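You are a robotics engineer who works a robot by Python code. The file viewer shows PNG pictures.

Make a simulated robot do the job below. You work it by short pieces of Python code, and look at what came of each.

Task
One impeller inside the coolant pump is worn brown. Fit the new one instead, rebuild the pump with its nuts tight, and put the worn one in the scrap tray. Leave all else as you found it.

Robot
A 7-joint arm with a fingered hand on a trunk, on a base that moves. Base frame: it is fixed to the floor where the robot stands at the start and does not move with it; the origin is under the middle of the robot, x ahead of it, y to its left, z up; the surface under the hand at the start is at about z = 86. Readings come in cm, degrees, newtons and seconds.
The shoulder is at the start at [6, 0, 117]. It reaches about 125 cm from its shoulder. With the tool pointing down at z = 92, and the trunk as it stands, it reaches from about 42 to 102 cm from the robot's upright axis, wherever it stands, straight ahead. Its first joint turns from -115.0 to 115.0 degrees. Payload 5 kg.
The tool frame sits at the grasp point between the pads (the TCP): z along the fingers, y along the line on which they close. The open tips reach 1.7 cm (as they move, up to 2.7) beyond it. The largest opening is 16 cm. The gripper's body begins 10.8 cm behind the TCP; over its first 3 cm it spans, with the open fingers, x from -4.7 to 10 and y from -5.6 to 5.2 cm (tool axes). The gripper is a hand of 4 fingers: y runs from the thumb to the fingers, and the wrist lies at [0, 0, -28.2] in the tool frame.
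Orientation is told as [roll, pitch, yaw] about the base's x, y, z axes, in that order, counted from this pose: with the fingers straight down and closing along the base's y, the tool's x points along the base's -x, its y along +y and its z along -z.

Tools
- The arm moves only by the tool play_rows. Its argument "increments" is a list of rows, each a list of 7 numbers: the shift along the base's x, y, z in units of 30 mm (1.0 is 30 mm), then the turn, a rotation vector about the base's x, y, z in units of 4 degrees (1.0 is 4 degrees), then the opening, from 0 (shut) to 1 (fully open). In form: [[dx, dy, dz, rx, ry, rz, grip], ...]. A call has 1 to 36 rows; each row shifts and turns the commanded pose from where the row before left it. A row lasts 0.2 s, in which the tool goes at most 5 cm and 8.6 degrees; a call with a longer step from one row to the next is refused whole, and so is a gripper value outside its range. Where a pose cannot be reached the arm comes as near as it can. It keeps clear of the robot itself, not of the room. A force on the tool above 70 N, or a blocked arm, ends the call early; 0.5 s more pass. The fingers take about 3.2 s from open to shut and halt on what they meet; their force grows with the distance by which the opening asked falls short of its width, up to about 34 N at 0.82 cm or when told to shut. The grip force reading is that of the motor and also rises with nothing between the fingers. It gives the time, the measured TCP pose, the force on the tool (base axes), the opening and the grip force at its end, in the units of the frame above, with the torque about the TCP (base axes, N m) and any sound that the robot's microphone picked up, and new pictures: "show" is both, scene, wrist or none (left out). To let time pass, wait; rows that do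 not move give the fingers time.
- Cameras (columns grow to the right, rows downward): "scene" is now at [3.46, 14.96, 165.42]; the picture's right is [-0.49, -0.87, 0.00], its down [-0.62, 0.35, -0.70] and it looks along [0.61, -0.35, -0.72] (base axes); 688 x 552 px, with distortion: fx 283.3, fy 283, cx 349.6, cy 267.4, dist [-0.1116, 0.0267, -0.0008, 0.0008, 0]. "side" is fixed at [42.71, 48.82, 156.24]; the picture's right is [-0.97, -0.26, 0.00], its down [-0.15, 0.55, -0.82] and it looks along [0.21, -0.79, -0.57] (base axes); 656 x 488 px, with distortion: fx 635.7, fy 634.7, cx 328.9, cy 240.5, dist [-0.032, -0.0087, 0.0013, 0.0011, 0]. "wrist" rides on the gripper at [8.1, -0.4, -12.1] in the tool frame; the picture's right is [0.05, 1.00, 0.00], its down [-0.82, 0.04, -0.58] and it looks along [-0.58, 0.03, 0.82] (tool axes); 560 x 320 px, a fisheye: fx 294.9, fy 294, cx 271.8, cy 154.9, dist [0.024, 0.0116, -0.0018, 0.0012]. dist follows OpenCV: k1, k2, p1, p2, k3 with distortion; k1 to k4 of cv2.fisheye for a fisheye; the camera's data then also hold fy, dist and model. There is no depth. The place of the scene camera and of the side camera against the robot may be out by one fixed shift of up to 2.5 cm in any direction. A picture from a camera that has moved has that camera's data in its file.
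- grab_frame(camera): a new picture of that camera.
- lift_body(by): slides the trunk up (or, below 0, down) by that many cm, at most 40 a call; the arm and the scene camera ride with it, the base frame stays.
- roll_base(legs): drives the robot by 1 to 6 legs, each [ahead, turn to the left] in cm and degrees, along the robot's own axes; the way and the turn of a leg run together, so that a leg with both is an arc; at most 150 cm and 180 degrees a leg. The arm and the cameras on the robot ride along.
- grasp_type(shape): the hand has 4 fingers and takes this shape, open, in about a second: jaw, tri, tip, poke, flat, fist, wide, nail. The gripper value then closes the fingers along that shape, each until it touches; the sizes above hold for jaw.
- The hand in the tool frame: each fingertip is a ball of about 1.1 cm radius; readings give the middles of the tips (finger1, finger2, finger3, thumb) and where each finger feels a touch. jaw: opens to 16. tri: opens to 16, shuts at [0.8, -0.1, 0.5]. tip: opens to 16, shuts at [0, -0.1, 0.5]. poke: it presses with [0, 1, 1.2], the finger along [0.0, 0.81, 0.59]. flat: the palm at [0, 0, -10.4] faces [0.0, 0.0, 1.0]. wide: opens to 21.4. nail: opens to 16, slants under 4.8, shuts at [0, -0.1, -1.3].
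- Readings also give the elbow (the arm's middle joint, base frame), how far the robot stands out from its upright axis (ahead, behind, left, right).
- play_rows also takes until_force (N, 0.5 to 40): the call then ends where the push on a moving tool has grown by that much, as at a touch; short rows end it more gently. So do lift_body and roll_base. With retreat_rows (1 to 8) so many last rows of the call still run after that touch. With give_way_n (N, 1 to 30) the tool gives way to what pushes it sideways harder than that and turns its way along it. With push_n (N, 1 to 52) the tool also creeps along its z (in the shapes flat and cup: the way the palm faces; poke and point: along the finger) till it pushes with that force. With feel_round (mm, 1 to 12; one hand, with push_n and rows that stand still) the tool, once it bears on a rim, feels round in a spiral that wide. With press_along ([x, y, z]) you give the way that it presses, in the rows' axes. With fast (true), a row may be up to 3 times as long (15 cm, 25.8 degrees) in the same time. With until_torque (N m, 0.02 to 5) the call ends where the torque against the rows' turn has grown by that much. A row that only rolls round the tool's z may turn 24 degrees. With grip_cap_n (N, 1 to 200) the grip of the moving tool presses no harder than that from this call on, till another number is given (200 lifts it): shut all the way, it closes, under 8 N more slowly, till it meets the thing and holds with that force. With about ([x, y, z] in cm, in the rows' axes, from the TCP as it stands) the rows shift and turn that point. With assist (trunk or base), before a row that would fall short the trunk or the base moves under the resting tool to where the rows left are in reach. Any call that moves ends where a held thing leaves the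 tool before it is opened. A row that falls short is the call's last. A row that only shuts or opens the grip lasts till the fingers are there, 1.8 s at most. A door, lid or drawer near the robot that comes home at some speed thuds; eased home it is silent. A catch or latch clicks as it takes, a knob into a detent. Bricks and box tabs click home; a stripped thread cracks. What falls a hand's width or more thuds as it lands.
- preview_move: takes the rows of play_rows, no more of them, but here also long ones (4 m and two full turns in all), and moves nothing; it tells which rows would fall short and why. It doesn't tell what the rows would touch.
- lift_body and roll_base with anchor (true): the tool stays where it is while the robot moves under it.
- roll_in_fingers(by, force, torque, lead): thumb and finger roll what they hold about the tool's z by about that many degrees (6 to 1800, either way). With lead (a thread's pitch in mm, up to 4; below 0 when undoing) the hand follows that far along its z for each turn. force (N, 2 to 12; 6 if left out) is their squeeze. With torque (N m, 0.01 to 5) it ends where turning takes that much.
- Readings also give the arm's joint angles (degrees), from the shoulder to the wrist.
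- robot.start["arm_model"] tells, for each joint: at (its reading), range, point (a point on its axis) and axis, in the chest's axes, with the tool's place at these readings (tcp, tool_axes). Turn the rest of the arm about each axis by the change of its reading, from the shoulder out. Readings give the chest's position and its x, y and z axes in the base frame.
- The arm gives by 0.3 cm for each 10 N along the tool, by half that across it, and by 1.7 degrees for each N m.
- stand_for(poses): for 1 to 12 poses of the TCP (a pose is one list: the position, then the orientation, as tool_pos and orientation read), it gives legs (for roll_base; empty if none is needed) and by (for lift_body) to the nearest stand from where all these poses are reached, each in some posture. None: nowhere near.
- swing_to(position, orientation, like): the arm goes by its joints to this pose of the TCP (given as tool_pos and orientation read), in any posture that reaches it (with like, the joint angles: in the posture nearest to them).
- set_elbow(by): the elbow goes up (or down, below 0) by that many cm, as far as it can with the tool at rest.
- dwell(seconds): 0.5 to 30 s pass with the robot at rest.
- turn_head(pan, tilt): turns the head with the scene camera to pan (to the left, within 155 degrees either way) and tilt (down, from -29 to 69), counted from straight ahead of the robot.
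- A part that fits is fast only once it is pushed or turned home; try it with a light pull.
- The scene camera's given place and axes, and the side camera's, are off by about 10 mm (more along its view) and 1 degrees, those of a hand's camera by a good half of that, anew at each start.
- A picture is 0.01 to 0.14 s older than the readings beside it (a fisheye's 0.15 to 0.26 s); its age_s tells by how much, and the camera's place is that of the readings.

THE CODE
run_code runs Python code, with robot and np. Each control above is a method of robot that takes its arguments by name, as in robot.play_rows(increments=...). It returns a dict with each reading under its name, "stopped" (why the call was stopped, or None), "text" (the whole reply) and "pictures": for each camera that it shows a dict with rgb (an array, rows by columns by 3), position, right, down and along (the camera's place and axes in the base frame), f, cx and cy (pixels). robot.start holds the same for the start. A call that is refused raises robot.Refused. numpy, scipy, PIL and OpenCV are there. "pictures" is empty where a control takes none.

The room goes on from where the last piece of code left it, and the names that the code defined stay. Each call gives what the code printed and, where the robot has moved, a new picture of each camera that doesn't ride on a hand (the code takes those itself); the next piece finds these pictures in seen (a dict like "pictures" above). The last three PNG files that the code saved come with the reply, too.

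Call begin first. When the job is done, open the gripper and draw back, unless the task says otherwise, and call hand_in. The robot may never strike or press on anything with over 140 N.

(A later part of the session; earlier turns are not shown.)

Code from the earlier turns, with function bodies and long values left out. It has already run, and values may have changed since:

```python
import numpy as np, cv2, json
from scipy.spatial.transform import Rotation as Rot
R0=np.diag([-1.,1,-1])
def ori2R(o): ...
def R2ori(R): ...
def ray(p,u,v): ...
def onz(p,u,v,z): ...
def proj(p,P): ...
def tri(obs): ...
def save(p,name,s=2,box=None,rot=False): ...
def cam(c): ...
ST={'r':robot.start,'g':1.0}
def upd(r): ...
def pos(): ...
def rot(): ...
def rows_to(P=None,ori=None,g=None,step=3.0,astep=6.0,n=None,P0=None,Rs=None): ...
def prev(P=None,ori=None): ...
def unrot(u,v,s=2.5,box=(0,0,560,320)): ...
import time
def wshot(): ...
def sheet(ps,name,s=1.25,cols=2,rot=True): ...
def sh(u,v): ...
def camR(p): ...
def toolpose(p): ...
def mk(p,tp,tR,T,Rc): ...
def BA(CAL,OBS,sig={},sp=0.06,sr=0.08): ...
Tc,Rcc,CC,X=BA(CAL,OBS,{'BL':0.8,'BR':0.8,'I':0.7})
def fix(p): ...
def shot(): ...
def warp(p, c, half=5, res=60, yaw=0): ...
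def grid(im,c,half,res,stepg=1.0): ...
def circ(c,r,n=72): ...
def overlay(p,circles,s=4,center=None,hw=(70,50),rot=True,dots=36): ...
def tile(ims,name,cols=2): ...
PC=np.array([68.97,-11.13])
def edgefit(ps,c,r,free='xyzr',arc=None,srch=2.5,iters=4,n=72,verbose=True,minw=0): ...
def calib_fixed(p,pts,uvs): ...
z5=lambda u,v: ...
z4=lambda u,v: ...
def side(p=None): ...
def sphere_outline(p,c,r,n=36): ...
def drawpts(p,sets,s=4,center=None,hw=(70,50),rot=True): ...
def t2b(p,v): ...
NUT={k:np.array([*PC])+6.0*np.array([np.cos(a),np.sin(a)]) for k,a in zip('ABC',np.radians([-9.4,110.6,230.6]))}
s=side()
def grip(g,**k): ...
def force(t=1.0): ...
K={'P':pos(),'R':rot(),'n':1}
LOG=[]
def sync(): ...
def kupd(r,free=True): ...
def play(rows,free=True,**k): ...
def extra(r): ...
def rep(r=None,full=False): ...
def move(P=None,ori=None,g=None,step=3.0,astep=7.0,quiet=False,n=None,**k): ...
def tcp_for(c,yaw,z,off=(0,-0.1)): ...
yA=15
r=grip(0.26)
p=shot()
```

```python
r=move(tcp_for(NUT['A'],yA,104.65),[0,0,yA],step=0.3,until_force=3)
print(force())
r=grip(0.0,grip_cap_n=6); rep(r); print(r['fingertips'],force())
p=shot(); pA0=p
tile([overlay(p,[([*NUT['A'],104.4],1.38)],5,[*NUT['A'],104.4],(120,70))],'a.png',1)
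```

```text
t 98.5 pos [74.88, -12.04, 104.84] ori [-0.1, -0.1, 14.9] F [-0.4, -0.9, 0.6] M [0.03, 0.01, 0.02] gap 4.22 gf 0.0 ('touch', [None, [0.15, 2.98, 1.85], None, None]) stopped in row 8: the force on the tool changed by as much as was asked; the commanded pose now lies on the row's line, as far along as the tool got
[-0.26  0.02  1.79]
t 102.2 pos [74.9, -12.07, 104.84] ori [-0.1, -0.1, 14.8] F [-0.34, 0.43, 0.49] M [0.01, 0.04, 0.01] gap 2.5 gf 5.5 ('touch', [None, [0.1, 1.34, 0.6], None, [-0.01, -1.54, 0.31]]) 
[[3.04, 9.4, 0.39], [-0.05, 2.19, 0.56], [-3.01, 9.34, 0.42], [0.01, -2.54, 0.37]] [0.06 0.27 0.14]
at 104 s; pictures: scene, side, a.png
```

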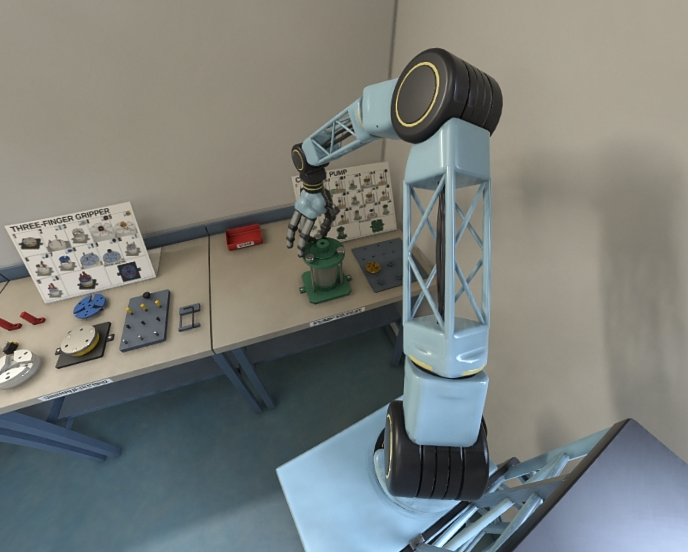

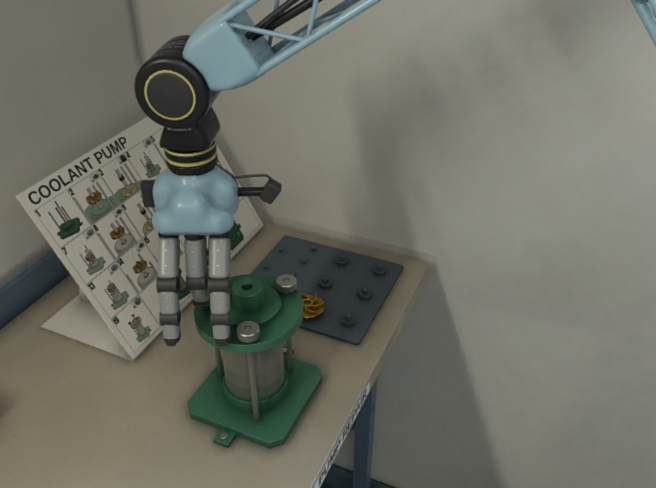

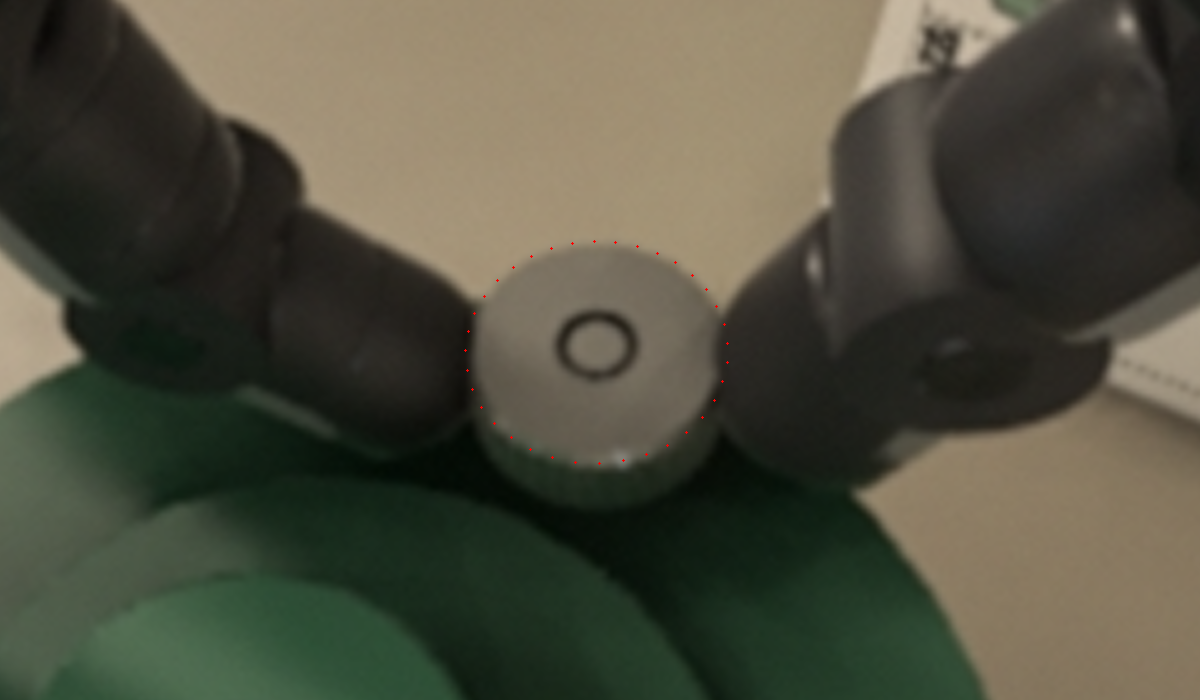

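```python
r=grip(0.22); rep(r); print(r['fingertips'])
yA=0
move(tcp_for(NUT['A'],yA,104.95,(0,-0.12)),[0,0,yA],astep=4)
print(force())
r=grip(0.0,grip_cap_n=10); rep(r); print(r['fingertips'],force())
p0=shot()
r=upd(robot.roll_in_fingers(by=-90,force=8,lead=-1.25)); sync(); rep(r); print(r['fingertips'])
p=shot()
tile([overlay(q,[([*NUT['A'],104.4],1.38)],5,[*NUT['A'],104.4],(120,70)) for q in (p0,p)],'a.png',1)
```

```text
t 106.6 pos [74.9, -12.08, 104.86] ori [-0.1, -0.1, 14.9] F [-0.19, 0.1, 0.42] M [0.01, 0.01, -0.01] gap 3.35 gf 0.0  
[[3.04, 9.4, 0.39], [0.1, 2.71, 0.55], [-3.01, 9.34, 0.42], [0.02, -2.81, 0.41]]
t 107.9 pos [74.95, -11.96, 104.84] ori [0.0, 0.0, 0.0] F [-0.1, -0.1, 0.9] M [-0.01, -0.01, -0.01] gap 3.51 gf 0.1  
[ 0.12  0.12 -0.12]
t 111.6 pos [74.94, -11.98, 104.79] ori [0.0, 0.0, 0.3] F [-0.33, 0.03, -0.02] M [0.0, 0.0, 0.05] gap 2.48 gf 10.0 ('touch', [None, [-0.09, 1.24, 0.62], None, [0.11, -1.45, 0.41]]) 
[[2.95, 10.11, 0.23], [0.02, 2.17, 0.63], [-2.99, 10.25, 0.12], [0.04, -2.55, 0.4]] [ 0.2  -0.06 -0.02]
t 149.9 pos [75.0, -11.96, 104.87] ori [1.3, -0.4, 24.6] F [-0.17, -0.41, 0.15] M [0.01, -0.02, -0.02] gap 5.55 gf 0.1  fingers rolled: -76.0 | strokes: 4 | stopped: it turns too hard, or the strokes slip, at about 2.41 N m
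[[2.94, 12.36, -1.5], [0.04, 3.78, 0.64], [-2.99, 12.49, -1.37], [0.03, -4.06, 0.42]]
at 151 s; pictures: scene, side, a.png
```

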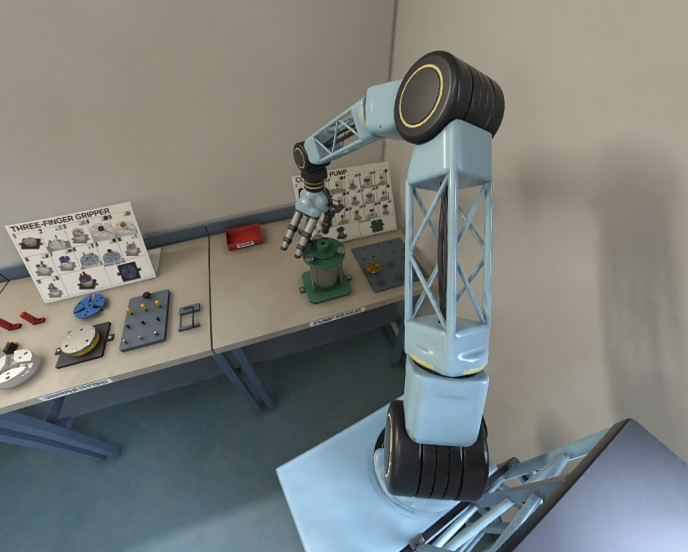

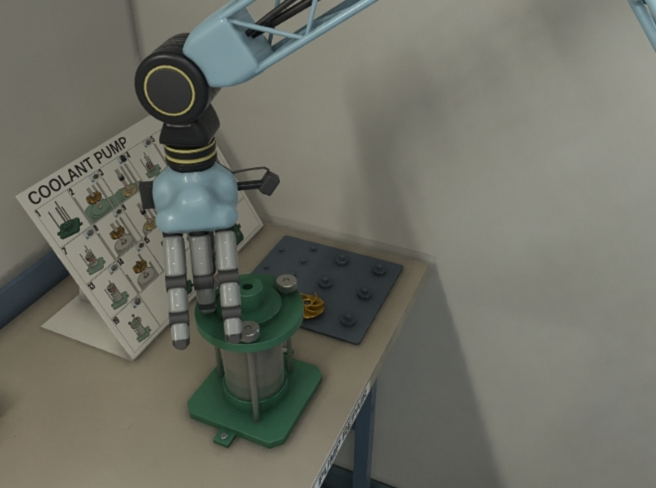

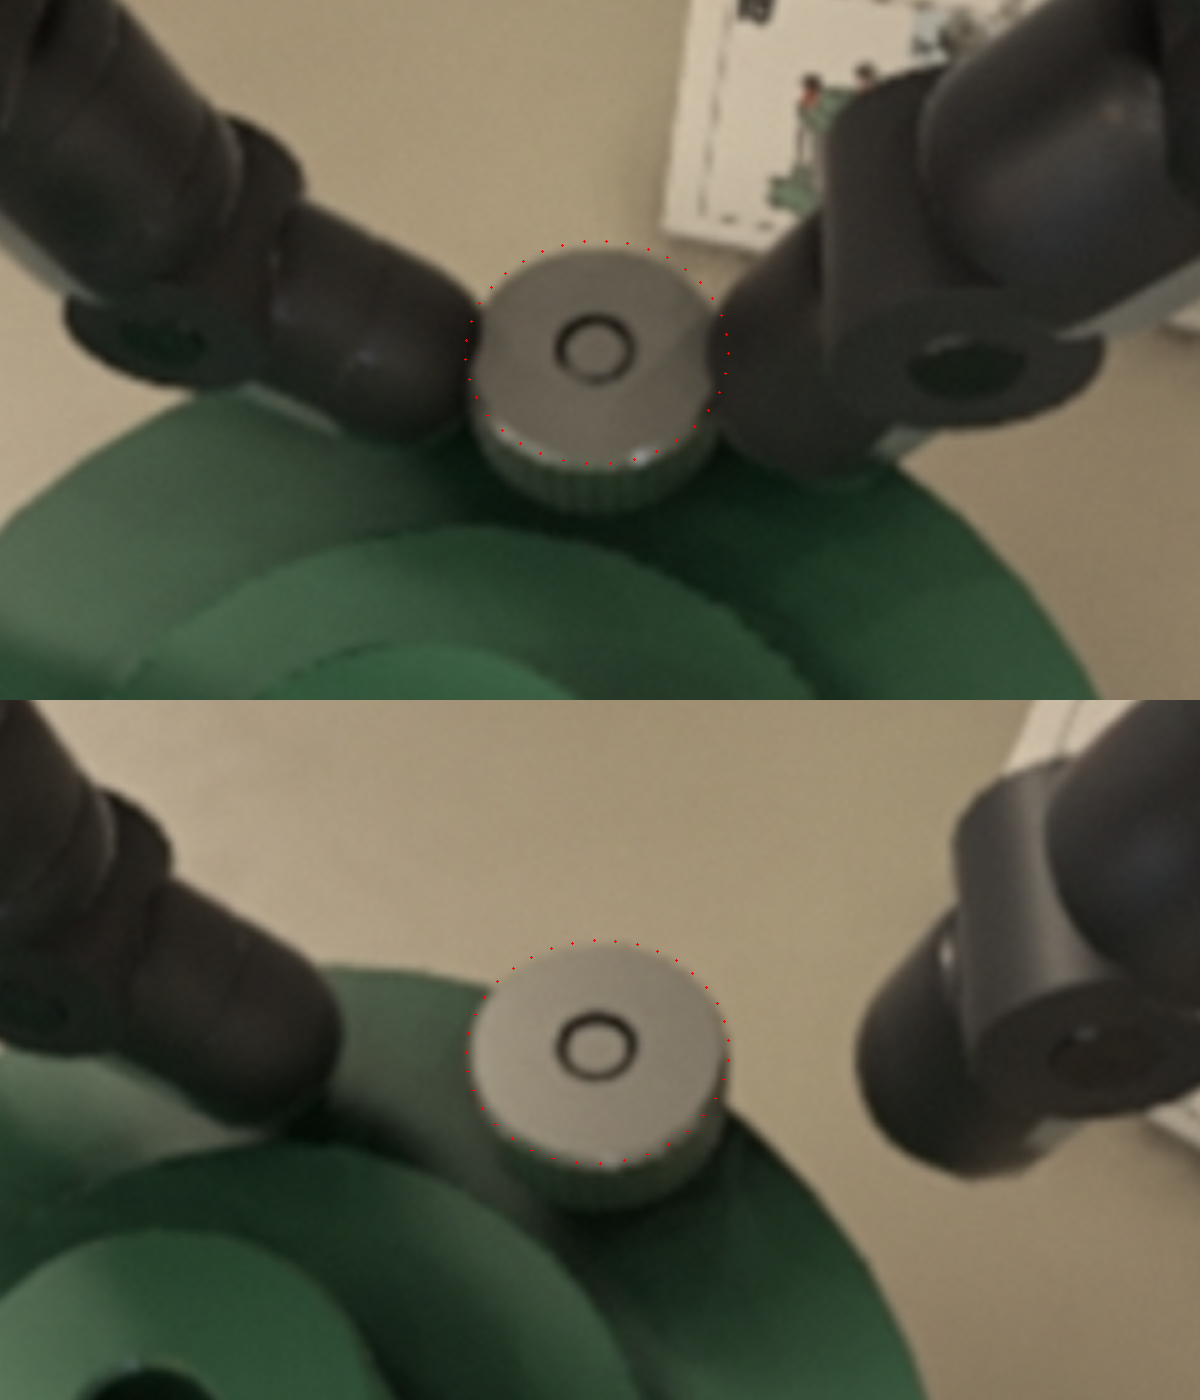

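```python
ST['g']=5.55/16
move(K['P']+[0,0,0.3],None,quiet=True)
r=grip(0.22)
move(tcp_for(NUT['A'],0,105.1,(0,-0.12)),[0,0,0],astep=4)
move(tcp_for(NUT['A'],-22,105.0,(0,-0.12)),[0,0,-22],astep=4)
move(tcp_for(NUT['A'],-22,104.9,(0,-0.12)),[0,0,-22],astep=4)
print(force())
r=grip(0.0,grip_cap_n=20); rep(r); print(r['fingertips'],force())
ps=[shot()]
for i in range(5):
    r=play([[0,0,0,0,0,0.5,0]]*2+[[0,0,0,0,0,0,0]]*3,free=False); rep(r); print(r['fingertips'])
    if i in(1,4): ps.append(shot())
def enh(im,lo=2,hi=98):
    a,b=np.percentile(im,[lo,hi]); return np.clip((im.astype(float)-a)/(b-a)*255,0,255).astype(np.uint8)
tile([enh(warp(q,[*NUT['A'],104.45],2,110)) for q in [pA0,p0,p]+ps],'a.png',3)
```

```text
t 155.7 pos [74.91, -11.97, 105.06] ori [0.0, 0.3, 0.1] F [-0.2, -0.5, 0.0] M [-0.02, -0.04, -0.03] gap 3.62 gf 0.0  
t 157.3 pos [74.89, -11.93, 104.93] ori [0.2, 0.3, -22.0] F [0.5, -0.6, 0.6] M [-0.03, -0.06, -0.02] gap 3.62 gf 0.1  
t 157.6 pos [74.9, -11.95, 104.93] ori [0.2, 0.2, -22.0] F [0.3, -0.7, -0.7] M [0.0, 0.0, -0.01] gap 3.62 gf 0.0  
[-0.14  0.38 -0.15]
t 160.9 pos [74.99, -12.02, 104.76] ori [0.2, 0.3, -21.9] F [-0.2, -1.38, 0.12] M [-0.03, 0.03, 0.01] gap 2.36 gf 19.9 ('touch', [None, [-0.14, 1.29, 0.5], None, [0.27, -1.5, 0.38]]) 
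[[3.0, 10.28, 0.2], [0.02, 1.96, 0.58], [-3.03, 9.7, 0.4], [-0.01, -2.39, 0.41]] [-0.48 -1.54 -0.07]
t 164.4 pos [74.99, -12.0, 104.75] ori [0.2, 0.3, -18.1] F [-1.76, -2.19, -0.05] M [-0.02, 0.01, -0.03] gap 2.34 gf 19.9 ('touch', [None, [-0.13, 1.3, 0.52], None, [0.08, -1.47, 0.44]]) 
[[3.0, 10.28, 0.2], [0.02, 1.96, 0.58], [-3.01, 9.39, 0.49], [-0.01, -2.39, 0.41]]
t 165.5 pos [74.98, -11.99, 104.75] ori [0.2, 0.3, -13.9] F [-2.08, -3.25, 0.09] M [0.02, 0.0, -0.03] gap 2.34 gf 20.1 ('touch', [None, [-0.1, 1.27, 0.49], None, [0.02, -1.49, 0.42]]) 
[[3.0, 10.28, 0.2], [0.02, 1.96, 0.58], [-3.01, 9.39, 0.49], [-0.01, -2.39, 0.41]]
t 167.8 pos [74.98, -11.99, 104.75] ori [0.3, 0.4, -10.0] F [-1.35, -1.59, -0.03] M [0.02, 0.03, -0.02] gap 2.34 gf 20.0 ('touch', [None, [-0.04, 1.32, 0.5], None, [0.16, -1.45, 0.37]]) 
[[3.0, 10.28, 0.2], [0.02, 1.96, 0.58], [-3.01, 9.39, 0.49], [-0.01, -2.39, 0.41]]
t 168.9 pos [74.96, -12.0, 104.77] ori [0.2, 0.1, -6.1] F [-1.25, 0.17, 0.07] M [-0.03, -0.02, -0.01] gap 2.35 gf 20.1 ('touch', [None, [-0.05, 1.26, 0.54], None, [0.08, -1.44, 0.4]]) 
[[3.0, 10.28, 0.2], [0.02, 1.96, 0.58], [-3.01, 9.39, 0.49], [-0.01, -2.39, 0.41]]
t 170.0 pos [74.98, -12.02, 104.74] ori [0.3, 0.1, -2.2] F [-2.21, -1.04, -0.02] M [0.04, -0.01, -0.06] gap 2.4 gf 20.5 ('touch', [None, [-0.1, 1.29, 0.51], None, [-0.05, -1.42, 0.37]]) 
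[[3.0, 10.28, 0.2], [-0.08, 2.0, 0.69], [-3.01, 9.39, 0.49], [-0.01, -2.39, 0.41]]
at 171 s; pictures: scene, side, a.png
```

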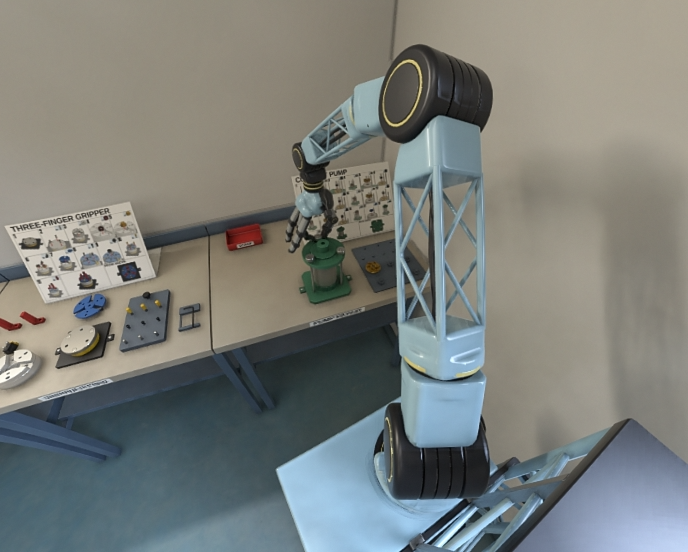

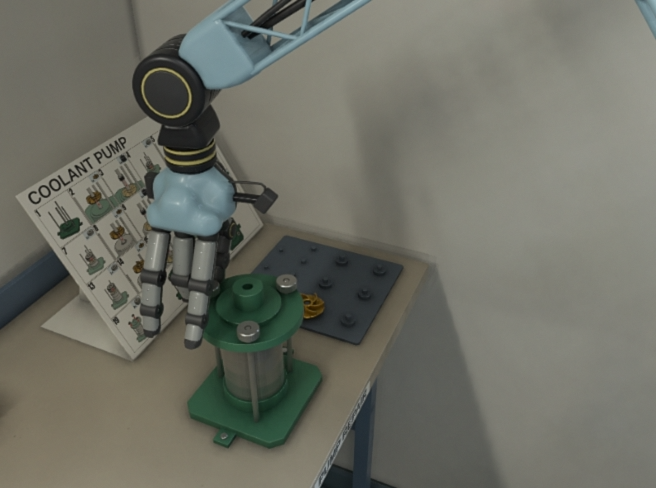

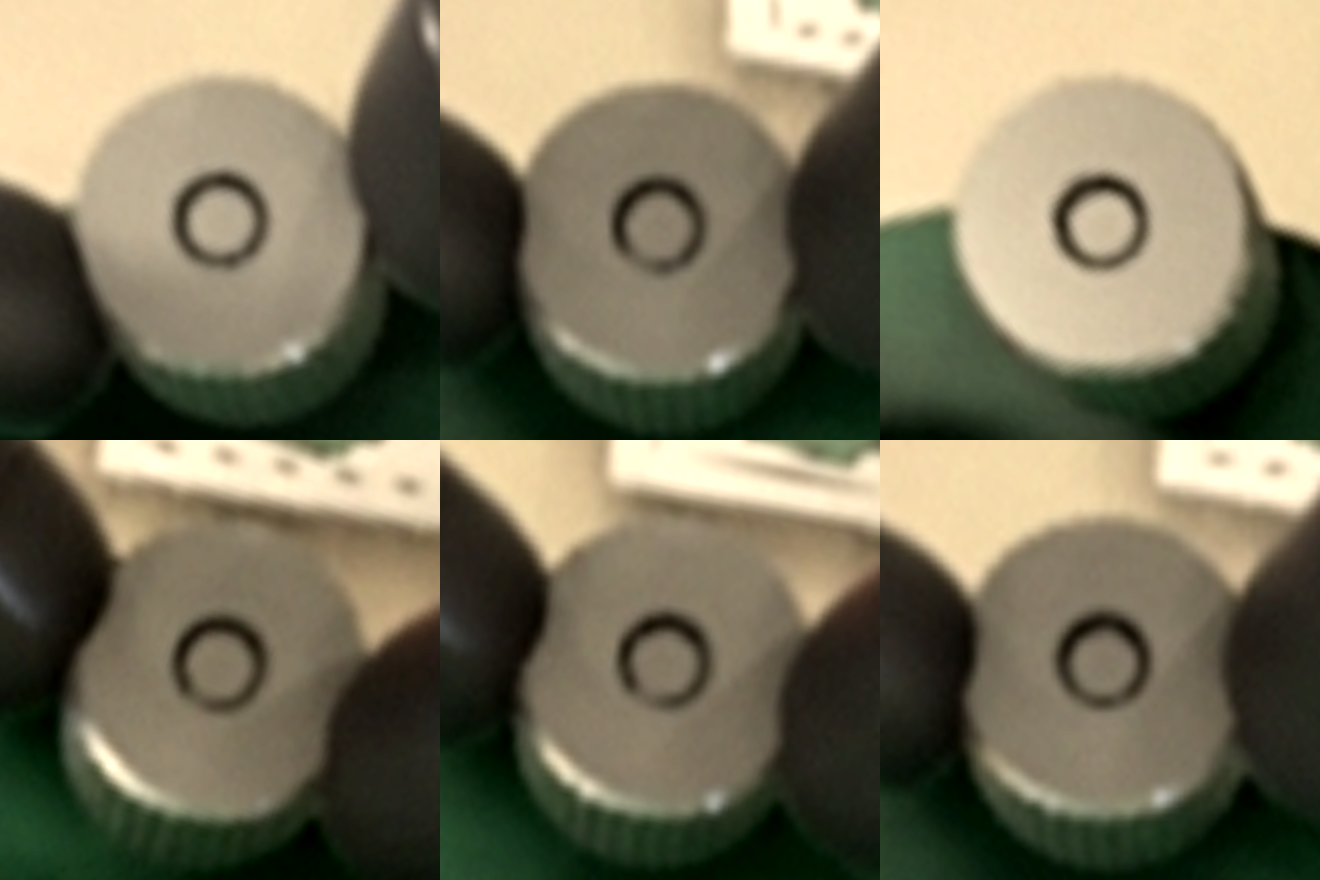

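```python
r=grip(0.21)
move(tcp_for(NUT['A'],-15,104.9,(0,-0.12)),[0,0,-15],astep=4)
pa=shot()
def roll(**k):
    r=upd(robot.roll_in_fingers(**k)); sync(); rep(r)
    ST['g']=r['finger_gap']/16 if r['grip_force']<1 else 0.0
    return r
r=roll(by=-360,force=6,lead=-1.25,torque=0.1); print(r['fingertips'])
p=shot()
def nutz(p,k,z0):
    return edgefit([p],[*NUT[k],z0],1.375,free='z',arc=[(130,230)],srch=3)[2]
print(nutz(pa,'A',104.45),nutz(p,'A',104.55))
tile([overlay(q,[([*NUT['A'],104.45],1.38)],5,[*NUT['A'],104.4],(120,70)) for q in (pa,p)],'a.png',1)
```

```text
t 174.8 pos [75.01, -12.0, 104.73] ori [0.2, 0.1, -14.9] F [0.7, -0.3, 0.3] M [-0.01, 0.0, -0.02] gap 3.46 gf 0.0  
t 245.4 pos [74.97, -12.04, 105.45] ori [0.5, -0.3, 16.8] F [-0.22, 0.01, -0.08] M [-0.01, 0.0, 0.02] gap 3.57 gf 0.0  fingers rolled: -313.0 | strokes: 8
[[3.0, 12.16, -1.38], [-0.01, 2.81, 0.55], [-2.98, 12.3, -1.3], [-0.09, -3.09, 0.4]]
circle [ 74.889 -12.11  104.33    1.375] med 0.3 n 40
circle [ 74.889 -12.11  104.591   1.375] med 0.1 n 72
104.33002915705303 104.59113851883654
at 246 s; pictures: scene, side, a.png
```

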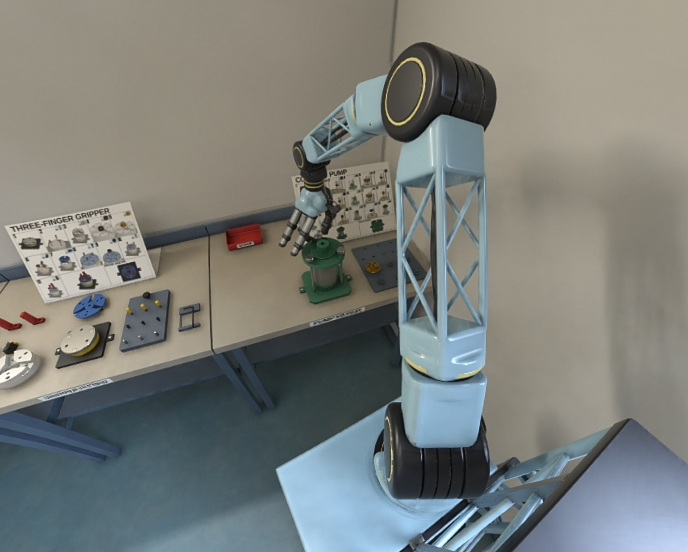

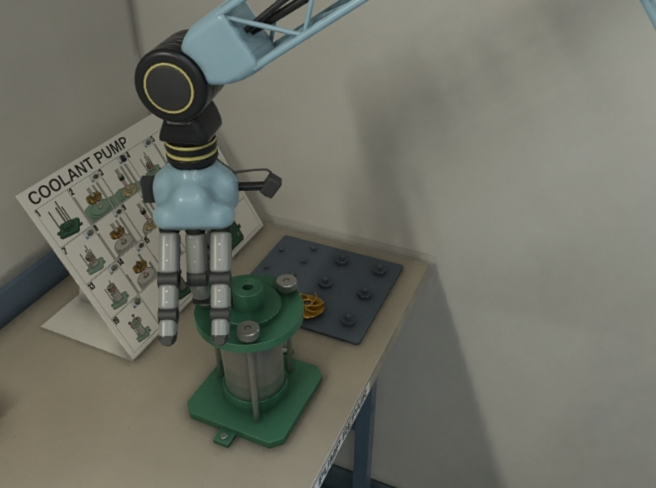

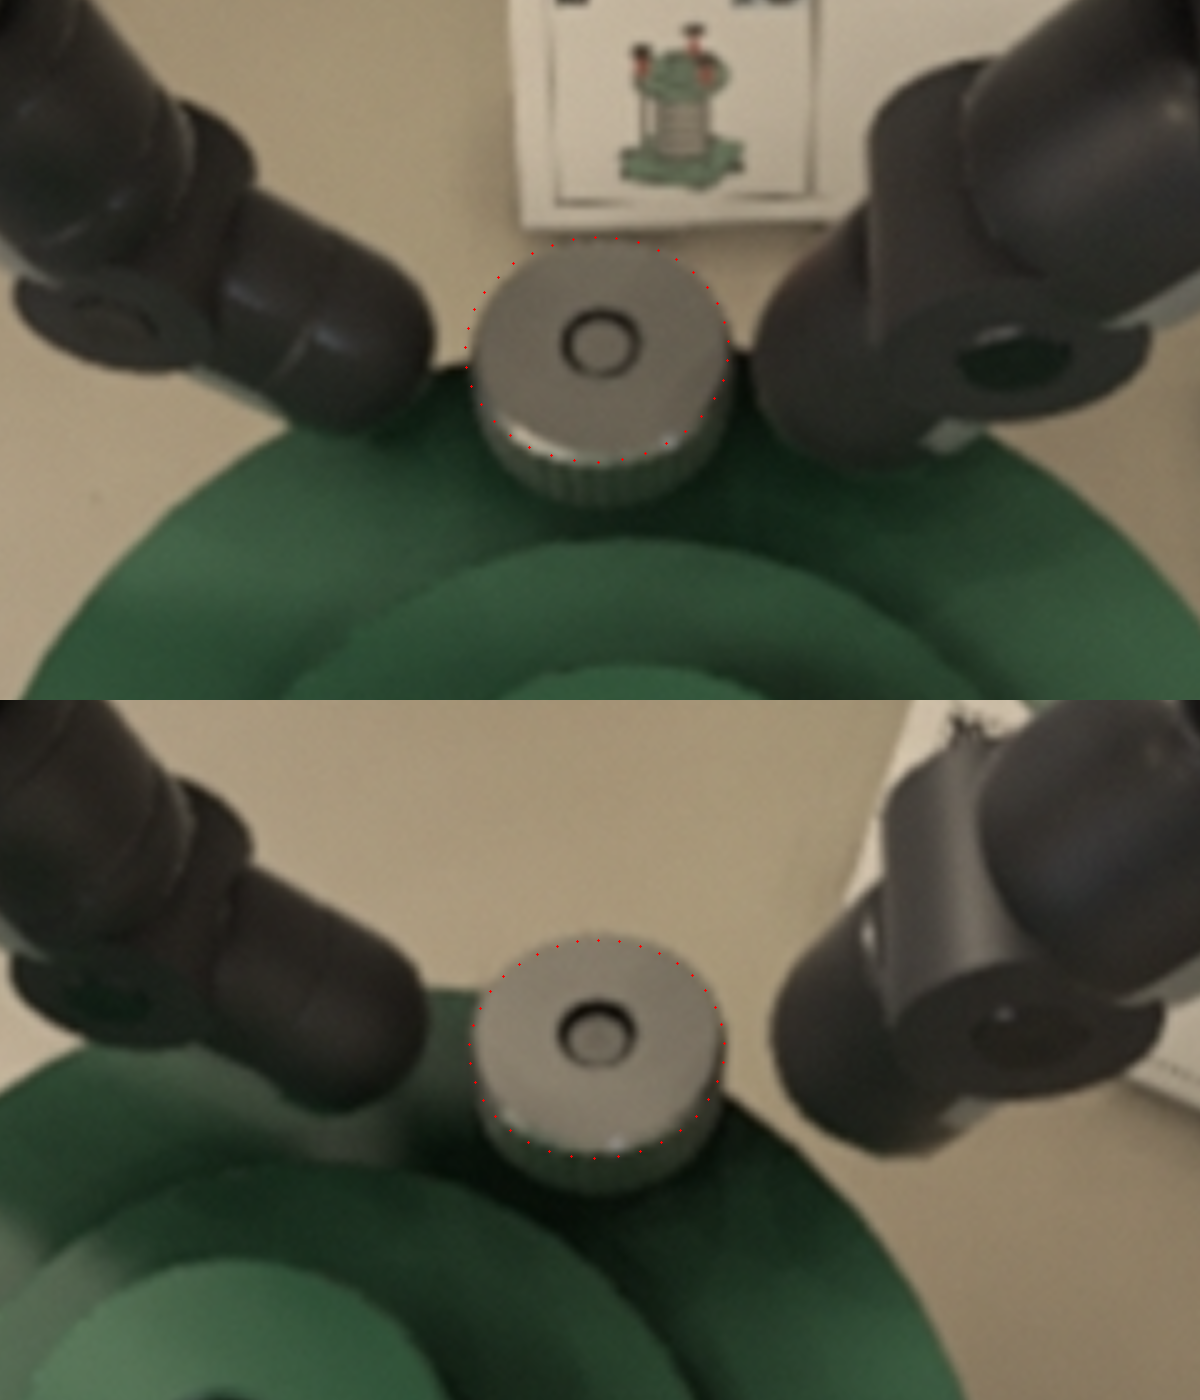

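```python
def still(n=3,g=None): return [[0,0,0,0,0,0,ST['g'] if g is None else g]]*n
def yawnow(): return R2ori(K['R'])[2]
GO=3.55/16; GC=2.2/16
def stroke(k,y0,dy,z,pull=0.2,gc=GC,verbose=True,cap=12):
    # open hand goes to y0; shut; turn by dy; pull; returns the pull force
    mid=y0+dy/2
    rows=rows_to(tcp_for(NUT[k],y0,z,(0,-0.12)),[0,0,y0],GO,astep=8.4,P0=K['P'],Rs=K['R'])
    play(rows)
    r=play([[0,0,0,0,0,0,gc]]+still(2,gc),grip_cap_n=cap); g0=r['finger_gap']; F0=r['mean force']
    rows=rows_to(tcp_for(NUT[k],y0+dy,z+pull,(0,-0.12)),[0,0,y0+dy],gc,astep=8.0,P0=K['P'],Rs=K['R'])
    r=play(rows+still(4,gc),free=False)
    if verbose: print('z',round(z,2),'gap',g0,r['finger_gap'],'gf',r['grip_force'],'F0',F0,'F',r['mean force'],'Mz',r['moment'][2],'idle',r['fingertips'][2],'touch',r.get('touch'),extra(r))
    return r
def release(pull=0.2):
    play([[0,0,-pull/3,0,0,0,ST['g']],[0,0,0,0,0,0,GO]],free=False)
t0=time.time()
move(tcp_for(NUT['A'],-9,105.3,(0,-0.12)),[0,0,-9],g=GO,quiet=True)
for i in range(4):
    r=stroke('A',-33,46,105.0)
    if r['mean force'][2]>-1.2: print('weak pull'); break
    release()
print(time.time()-t0, ST['r']['clock'])
p=shot()
print(nutz(p,'A',104.65))
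tile([overlay(q,[([*NUT['A'],104.45],1.38)],5,[*NUT['A'],104.4],(120,70)) for q in (p,)],'a.png',1)
```

```text
z 105.0 gap 2.52 2.35 gf 6.7 F0 [-0.36, -0.23, -0.16] F [0.9, 0.54, -2.3] Mz -0.02 idle [-3.08, 9.63, 0.42] touch [None, [0.07, 1.24, 0.64], None, [-0.11, -1.39, 0.38]] 
z 105.0 gap 2.5 2.32 gf 5.4 F0 [-0.29, -0.33, 0.11] F [0.54, 0.21, -2.53] Mz -0.04 idle [-3.02, 9.39, 0.53] touch [None, [-0.05, 1.42, 0.58], None, [0.08, -1.41, 0.44]] 
z 105.0 gap 2.56 2.53 gf 11.8 F0 [-0.36, -0.72, -0.03] F [-0.13, -0.44, -2.85] Mz -0.01 idle [-3.05, 9.62, 0.38] touch [None, [0.15, 1.25, 0.48], None, [-0.08, -1.35, 0.41]] 
z 105.0 gap 2.49 2.32 gf 4.0 F0 [-0.35, -0.31, 0.18] F [-0.17, 0.06, -0.87] Mz 0.01 idle [-3.06, 11.03, -0.43] touch [None, [-0.12, 1.23, 0.72], None, [0.13, -1.5, 0.43]] 
weak pull
37.383028984069824 274.7
circle [ 74.889 -12.11  104.611   1.375] med 0.0 n 72
104.61076845438012
at 276 s; pictures: scene, side, a.png
```

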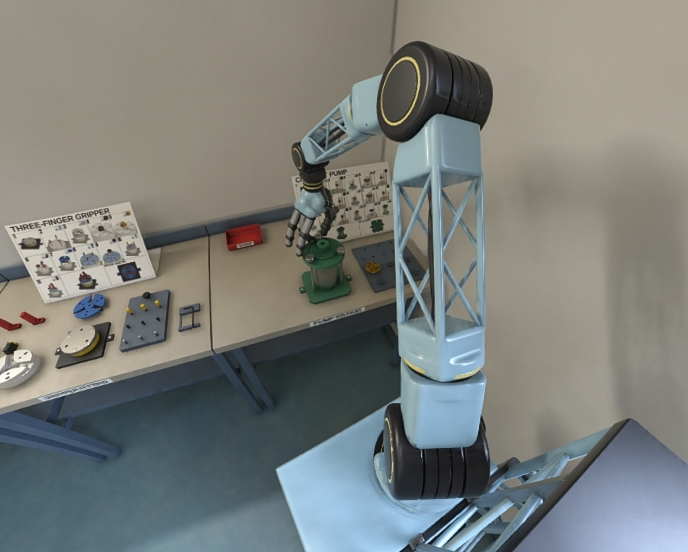

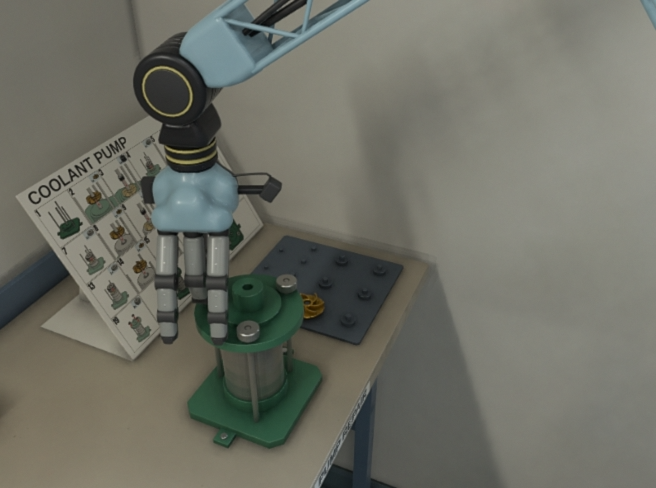

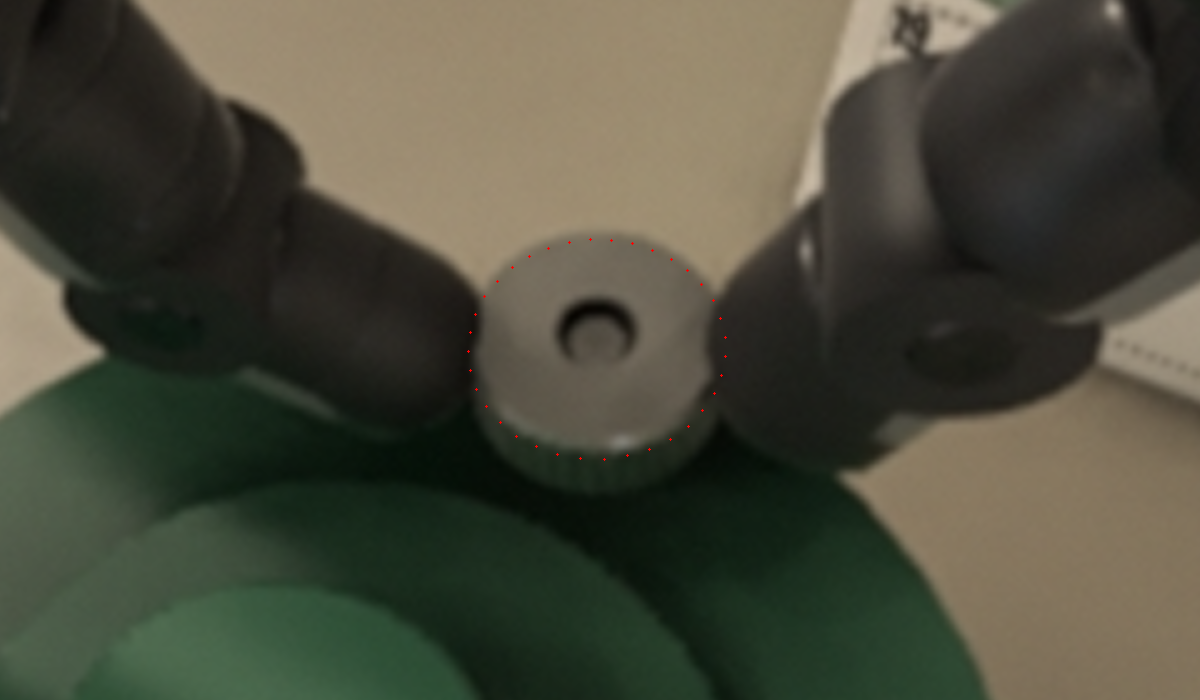

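```python
def nutz(p,k,z0):
    zs=[edgefit([p],[*NUT[k],z0],0.448,free='z',arc=[(120,240)],srch=1.5,verbose=False,n=30)[2]]
    zs.append(edgefit([p],[*NUT[k],zs[0]],1.375,free='z',arc=[(140,220)],srch=2.5,verbose=False,n=30)[2])
    return np.round(zs,2)
print(nutz(pA0,'A',104.45),nutz(p,'A',104.65))
release()
zt=104.68; ims=[]
for j in range(3):
    for i in range(4):
        r=stroke('A',-33,46,zt+0.3,gc=0.0,verbose=False); print(r['finger_gap'],r['grip_force'],r['mean force'],r['moment'][2],extra(r))
        weak=r['mean force'][2]>-1.2
        if weak: print('weak pull'); break
        release(); zt+=0.125*46/360
    p=shot(); zs=nutz(p,'A',zt); print('zt',zt,zs); zt=0.5*zt+0.5*zs[0]
    ims.append(overlay(p,[([*NUT['A'],zt],1.38)],5,[*NUT['A'],104.4],(70,60)))
    if weak: break
tile(ims,'a.png',2)
```

```text
[104.44 104.35] [104.65 104.61]
2.16 12.5 [0.04, 0.03, -2.8] -0.01 
2.23 12.6 [1.54, 0.11, -2.46] 0.0 
2.27 11.9 [0.92, -0.23, -3.13] -0.02 
2.34 11.7 [1.56, -0.51, -2.9] -0.03 
zt 104.74388888888888 [104.66 104.65]
2.29 12.2 [-0.66, -0.39, -2.7] -0.04 
2.23 12.2 [1.47, -1.29, -2.31] -0.01 
2.32 12.1 [-0.96, -0.69, -2.84] -0.01 
2.27 11.9 [0.16, -1.01, -2.68] -0.03 
zt 104.7658333333333 [104.64 104.62]
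2.22 12.1 [-0.02, -0.63, -2.83] -0.01 
2.23 12.3 [-1.67, -1.03, -3.67] -0.04 
2.12 11.7 [1.03, 0.26, -4.55] -0.05 
2.06 12.0 [-2.07, 0.42, -3.1] -0.01 
zt 104.76680555555552 [104.72 104.69]
at 368 s; pictures: scene, side, a.png
```

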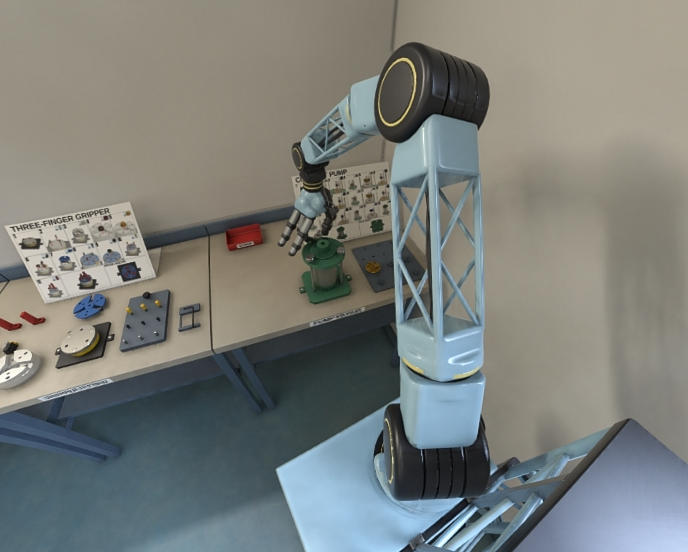

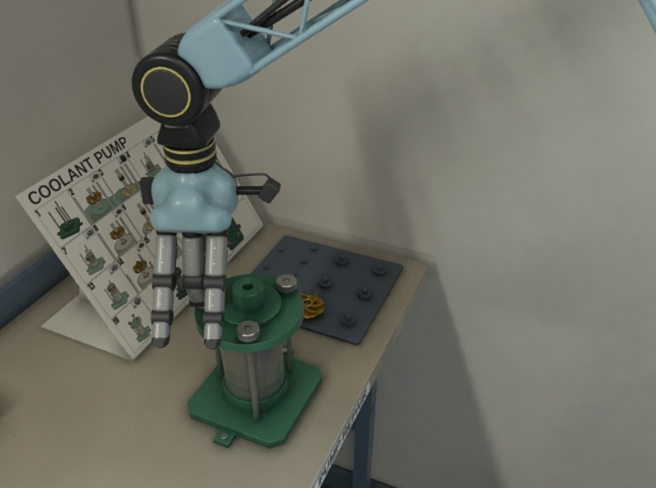

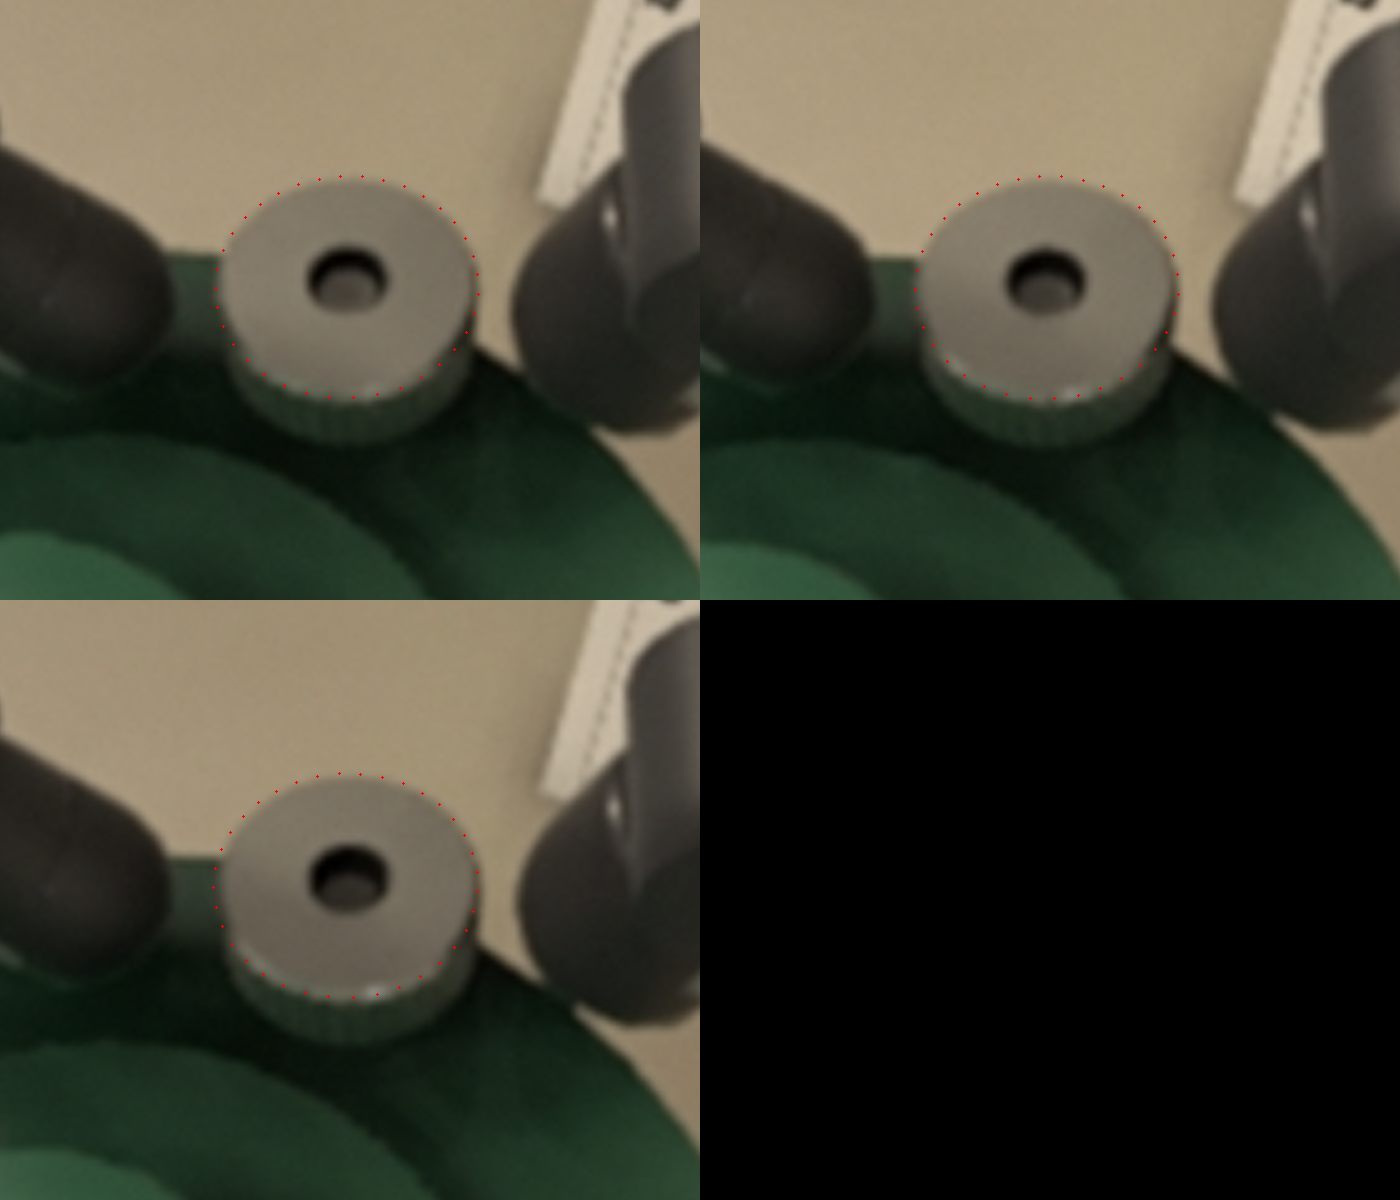

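```python
def relock(p,verbose=False):
    # shift the camera so that the cover's raised disc lies where it is known to be
    a=np.degrees(np.arctan2(p['tp2'][1]-PC[1],p['tp2'][0]-PC[0])-np.arctan2(p['position'][1]-PC[1],p['position'][0]-PC[0]))
    x=edgefit([p],[*PC,103.349],4.279,free='xy',arc=[(a-60,a+60)],srch=3,verbose=verbose,n=60)
    q=dict(p); d=np.array([*(PC-x[:2]),0]); d=np.clip(d,-0.2,0.2); q['position']=p['position']+d; q['tp2']=p['tp2']+d; q['lock']=d
    return q
TURN={'A':76+20+313+16*46,'B':0,'C':0}
YT={'A':-9.4,'B':-69.4,'C':50.6}   # yaw with the pinch tangential
def undo(k,zt,nb,pitch=0.125):
    ims=[]; weak=False
    for j in range(nb):
        for i in range(4):
            z=max(104.9,zt+0.1); h=23 if z<105.4 else 36
            r=stroke(k,YT[k]-h,2*h,z,gc=0.0,verbose=False); TURN[k]+=2*h
            print('(%.2f %.1f %.2f)'%(r['finger_gap'],r['mean force'][2],r['moment'][2]),extra(r),end=' ')
            if r['mean force'][2]>-1.2:
                r=play([[0,0,0.2/3,0,0,0,0]]+still(5,0),free=False); print('more pull',r['mean force'],r['finger_gap'])
                if r['mean force'][2]>-1.2: weak=True; break
                release(0.4)
            else: release()
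            zt+=pitch*2*h/360
        p=relock(shot()); zs=nutz(p,k,zt); print('turn',TURN[k],'zt %.2f'%zt,zs,p['lock'].round(2)); zt=0.5*zt+0.5*zs[0]
        ims.append(overlay(p,[([*NUT[k],zt],1.38)],4,[*NUT[k],zt-0.3],(60,55)))
        if weak: break
    tile(ims,'a.png',3)
    return zt,weak
zt,weak=undo('A',104.75,6)
```

```text
(2.22 -3.8 -0.05)  (2.27 -3.1 -0.04)  (2.31 -0.3 -0.01)  more pull [-1.2, -0.01, -4.13] 2.29
(2.23 -3.5 0.01)  turn 1329 zt 104.81 [104.9  104.87] [ 0.06 -0.01  0.  ]
(2.35 -2.9 -0.04)  (2.25 -0.4 -0.03)  more pull [-1.42, 0.27, -5.5] 2.21
(2.41 -2.0 -0.04)  (2.32 -0.4 0.00)  more pull [-0.08, 0.04, -0.41] 2.32
turn 1513 zt 104.90 [105.31 105.27] [0.01 0.02 0.  ]
at 431 s; pictures: scene, side, a.png
```

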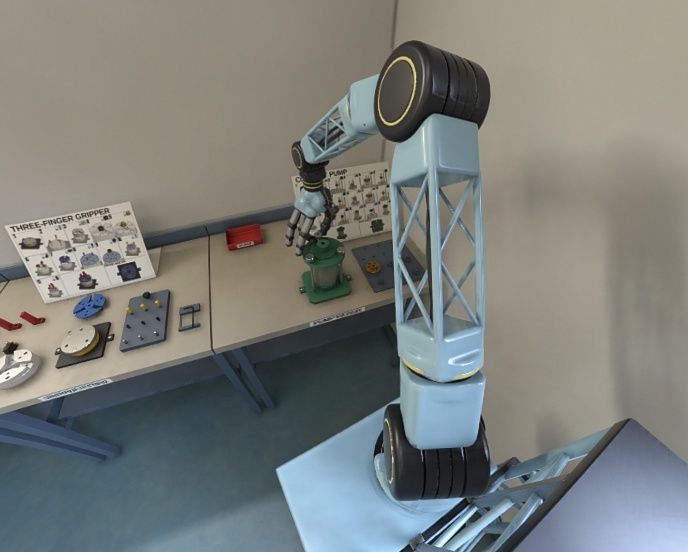

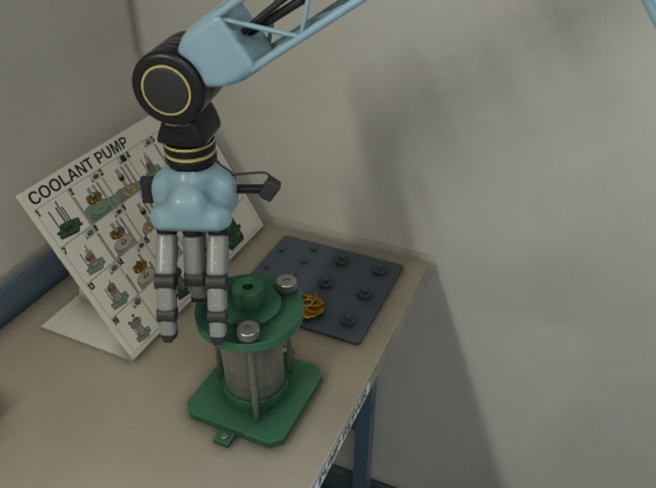

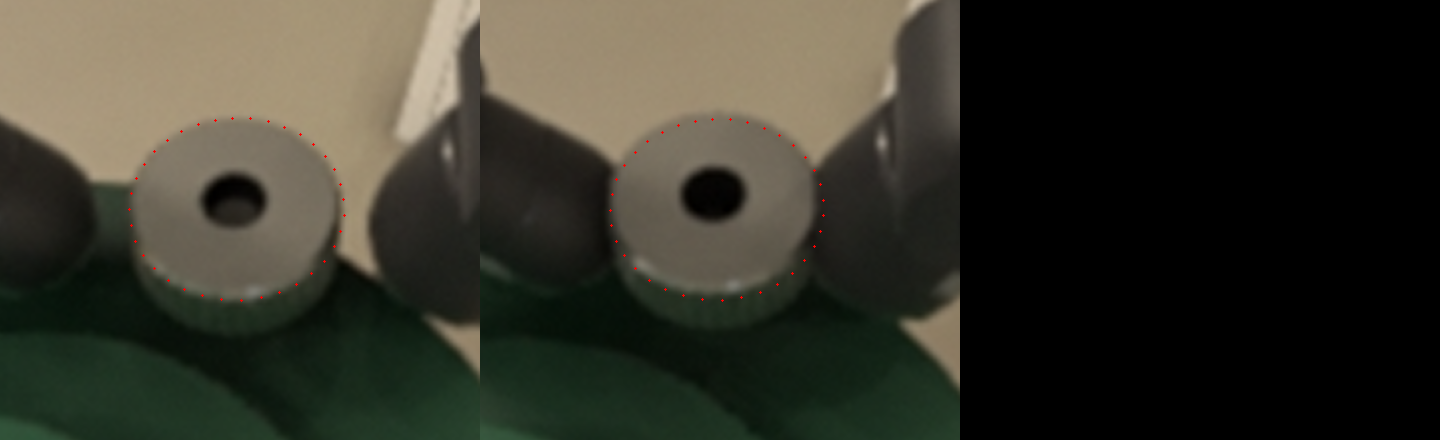

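```python
print(K['P'],R2ori(K['R']))
r=move(K['P']+[0,0,2.2],None,step=0.2,until_force=4); print(force())
r=move(K['P']+[0,0,3],None,step=1)
p=shot()
def fit_in_hand(p,r,z0=0.0,xy=(0,-0.12),arc=None,free='xyzr',srch=3,**k):
    # fits a circle that is square to the tool axis; gives tool-frame x,y,z,r
    q=dict(p); Rq=R0@Rcc; q['position']=R0@Tc; q['right'],q['down'],q['along']=Rq.T
    x=edgefit([q],R0@np.array([*xy,z0]),r,free=free,arc=arc,srch=srch,verbose=False,**k)
    return np.array([*(R0@x[:3]),x[3]])
a=fit_in_hand(p,0.448,0.1,free='xy'); print(a)
print(fit_in_hand(p,1.375,0.1,a[:2],free='xy',arc=[(120,240)]))
s=side()
tile([overlay(p,[],5,t2b(p,[0,0,0.5]),(80,70)),overlay(s,[],7,t2b(p,[0,0,3]),(50,50),rot=False)],'a.png',2)
print(ST['r']['fingertips'],ST['r']['touch'])
```

```text
[ 74.86121592 -11.99332045 105.40486111] [ 0.   0.  13.6]
t 433.9 pos [75.06, -12.09, 107.56] ori [0.0, -0.2, 13.7] F [-0.1, -0.2, -0.2] M [0.0, -0.03, 0.02] gap 2.32 gf 12.2 ('touch', [None, [-0.09, 1.17, 0.63], None, [0.13, -1.49, 0.4]]) 
[ 0.04  0.29 -0.63]
t 436.0 pos [74.89, -11.92, 110.42] ori [0.0, -0.2, 13.7] F [0.1, 0.4, 0.2] M [0.0, 0.02, 0.04] gap 2.32 gf 12.1 ('touch', [None, [-0.09, 1.14, 0.53], None, [0.1, -1.43, 0.41]]) 
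[-0.0275929  -0.12914944  0.1         0.448     ]
[ 0.03592731 -0.17035143  0.1         1.375     ]
[[3.07, 9.85, 0.44], [0.01, 2.1, 0.61], [-3.04, 9.42, 0.41], [0.01, -2.53, 0.38]] [None, [-0.1, 1.17, 0.6], None, [0.12, -1.48, 0.4]]
at 437 s; pictures: scene, side, a.png
```

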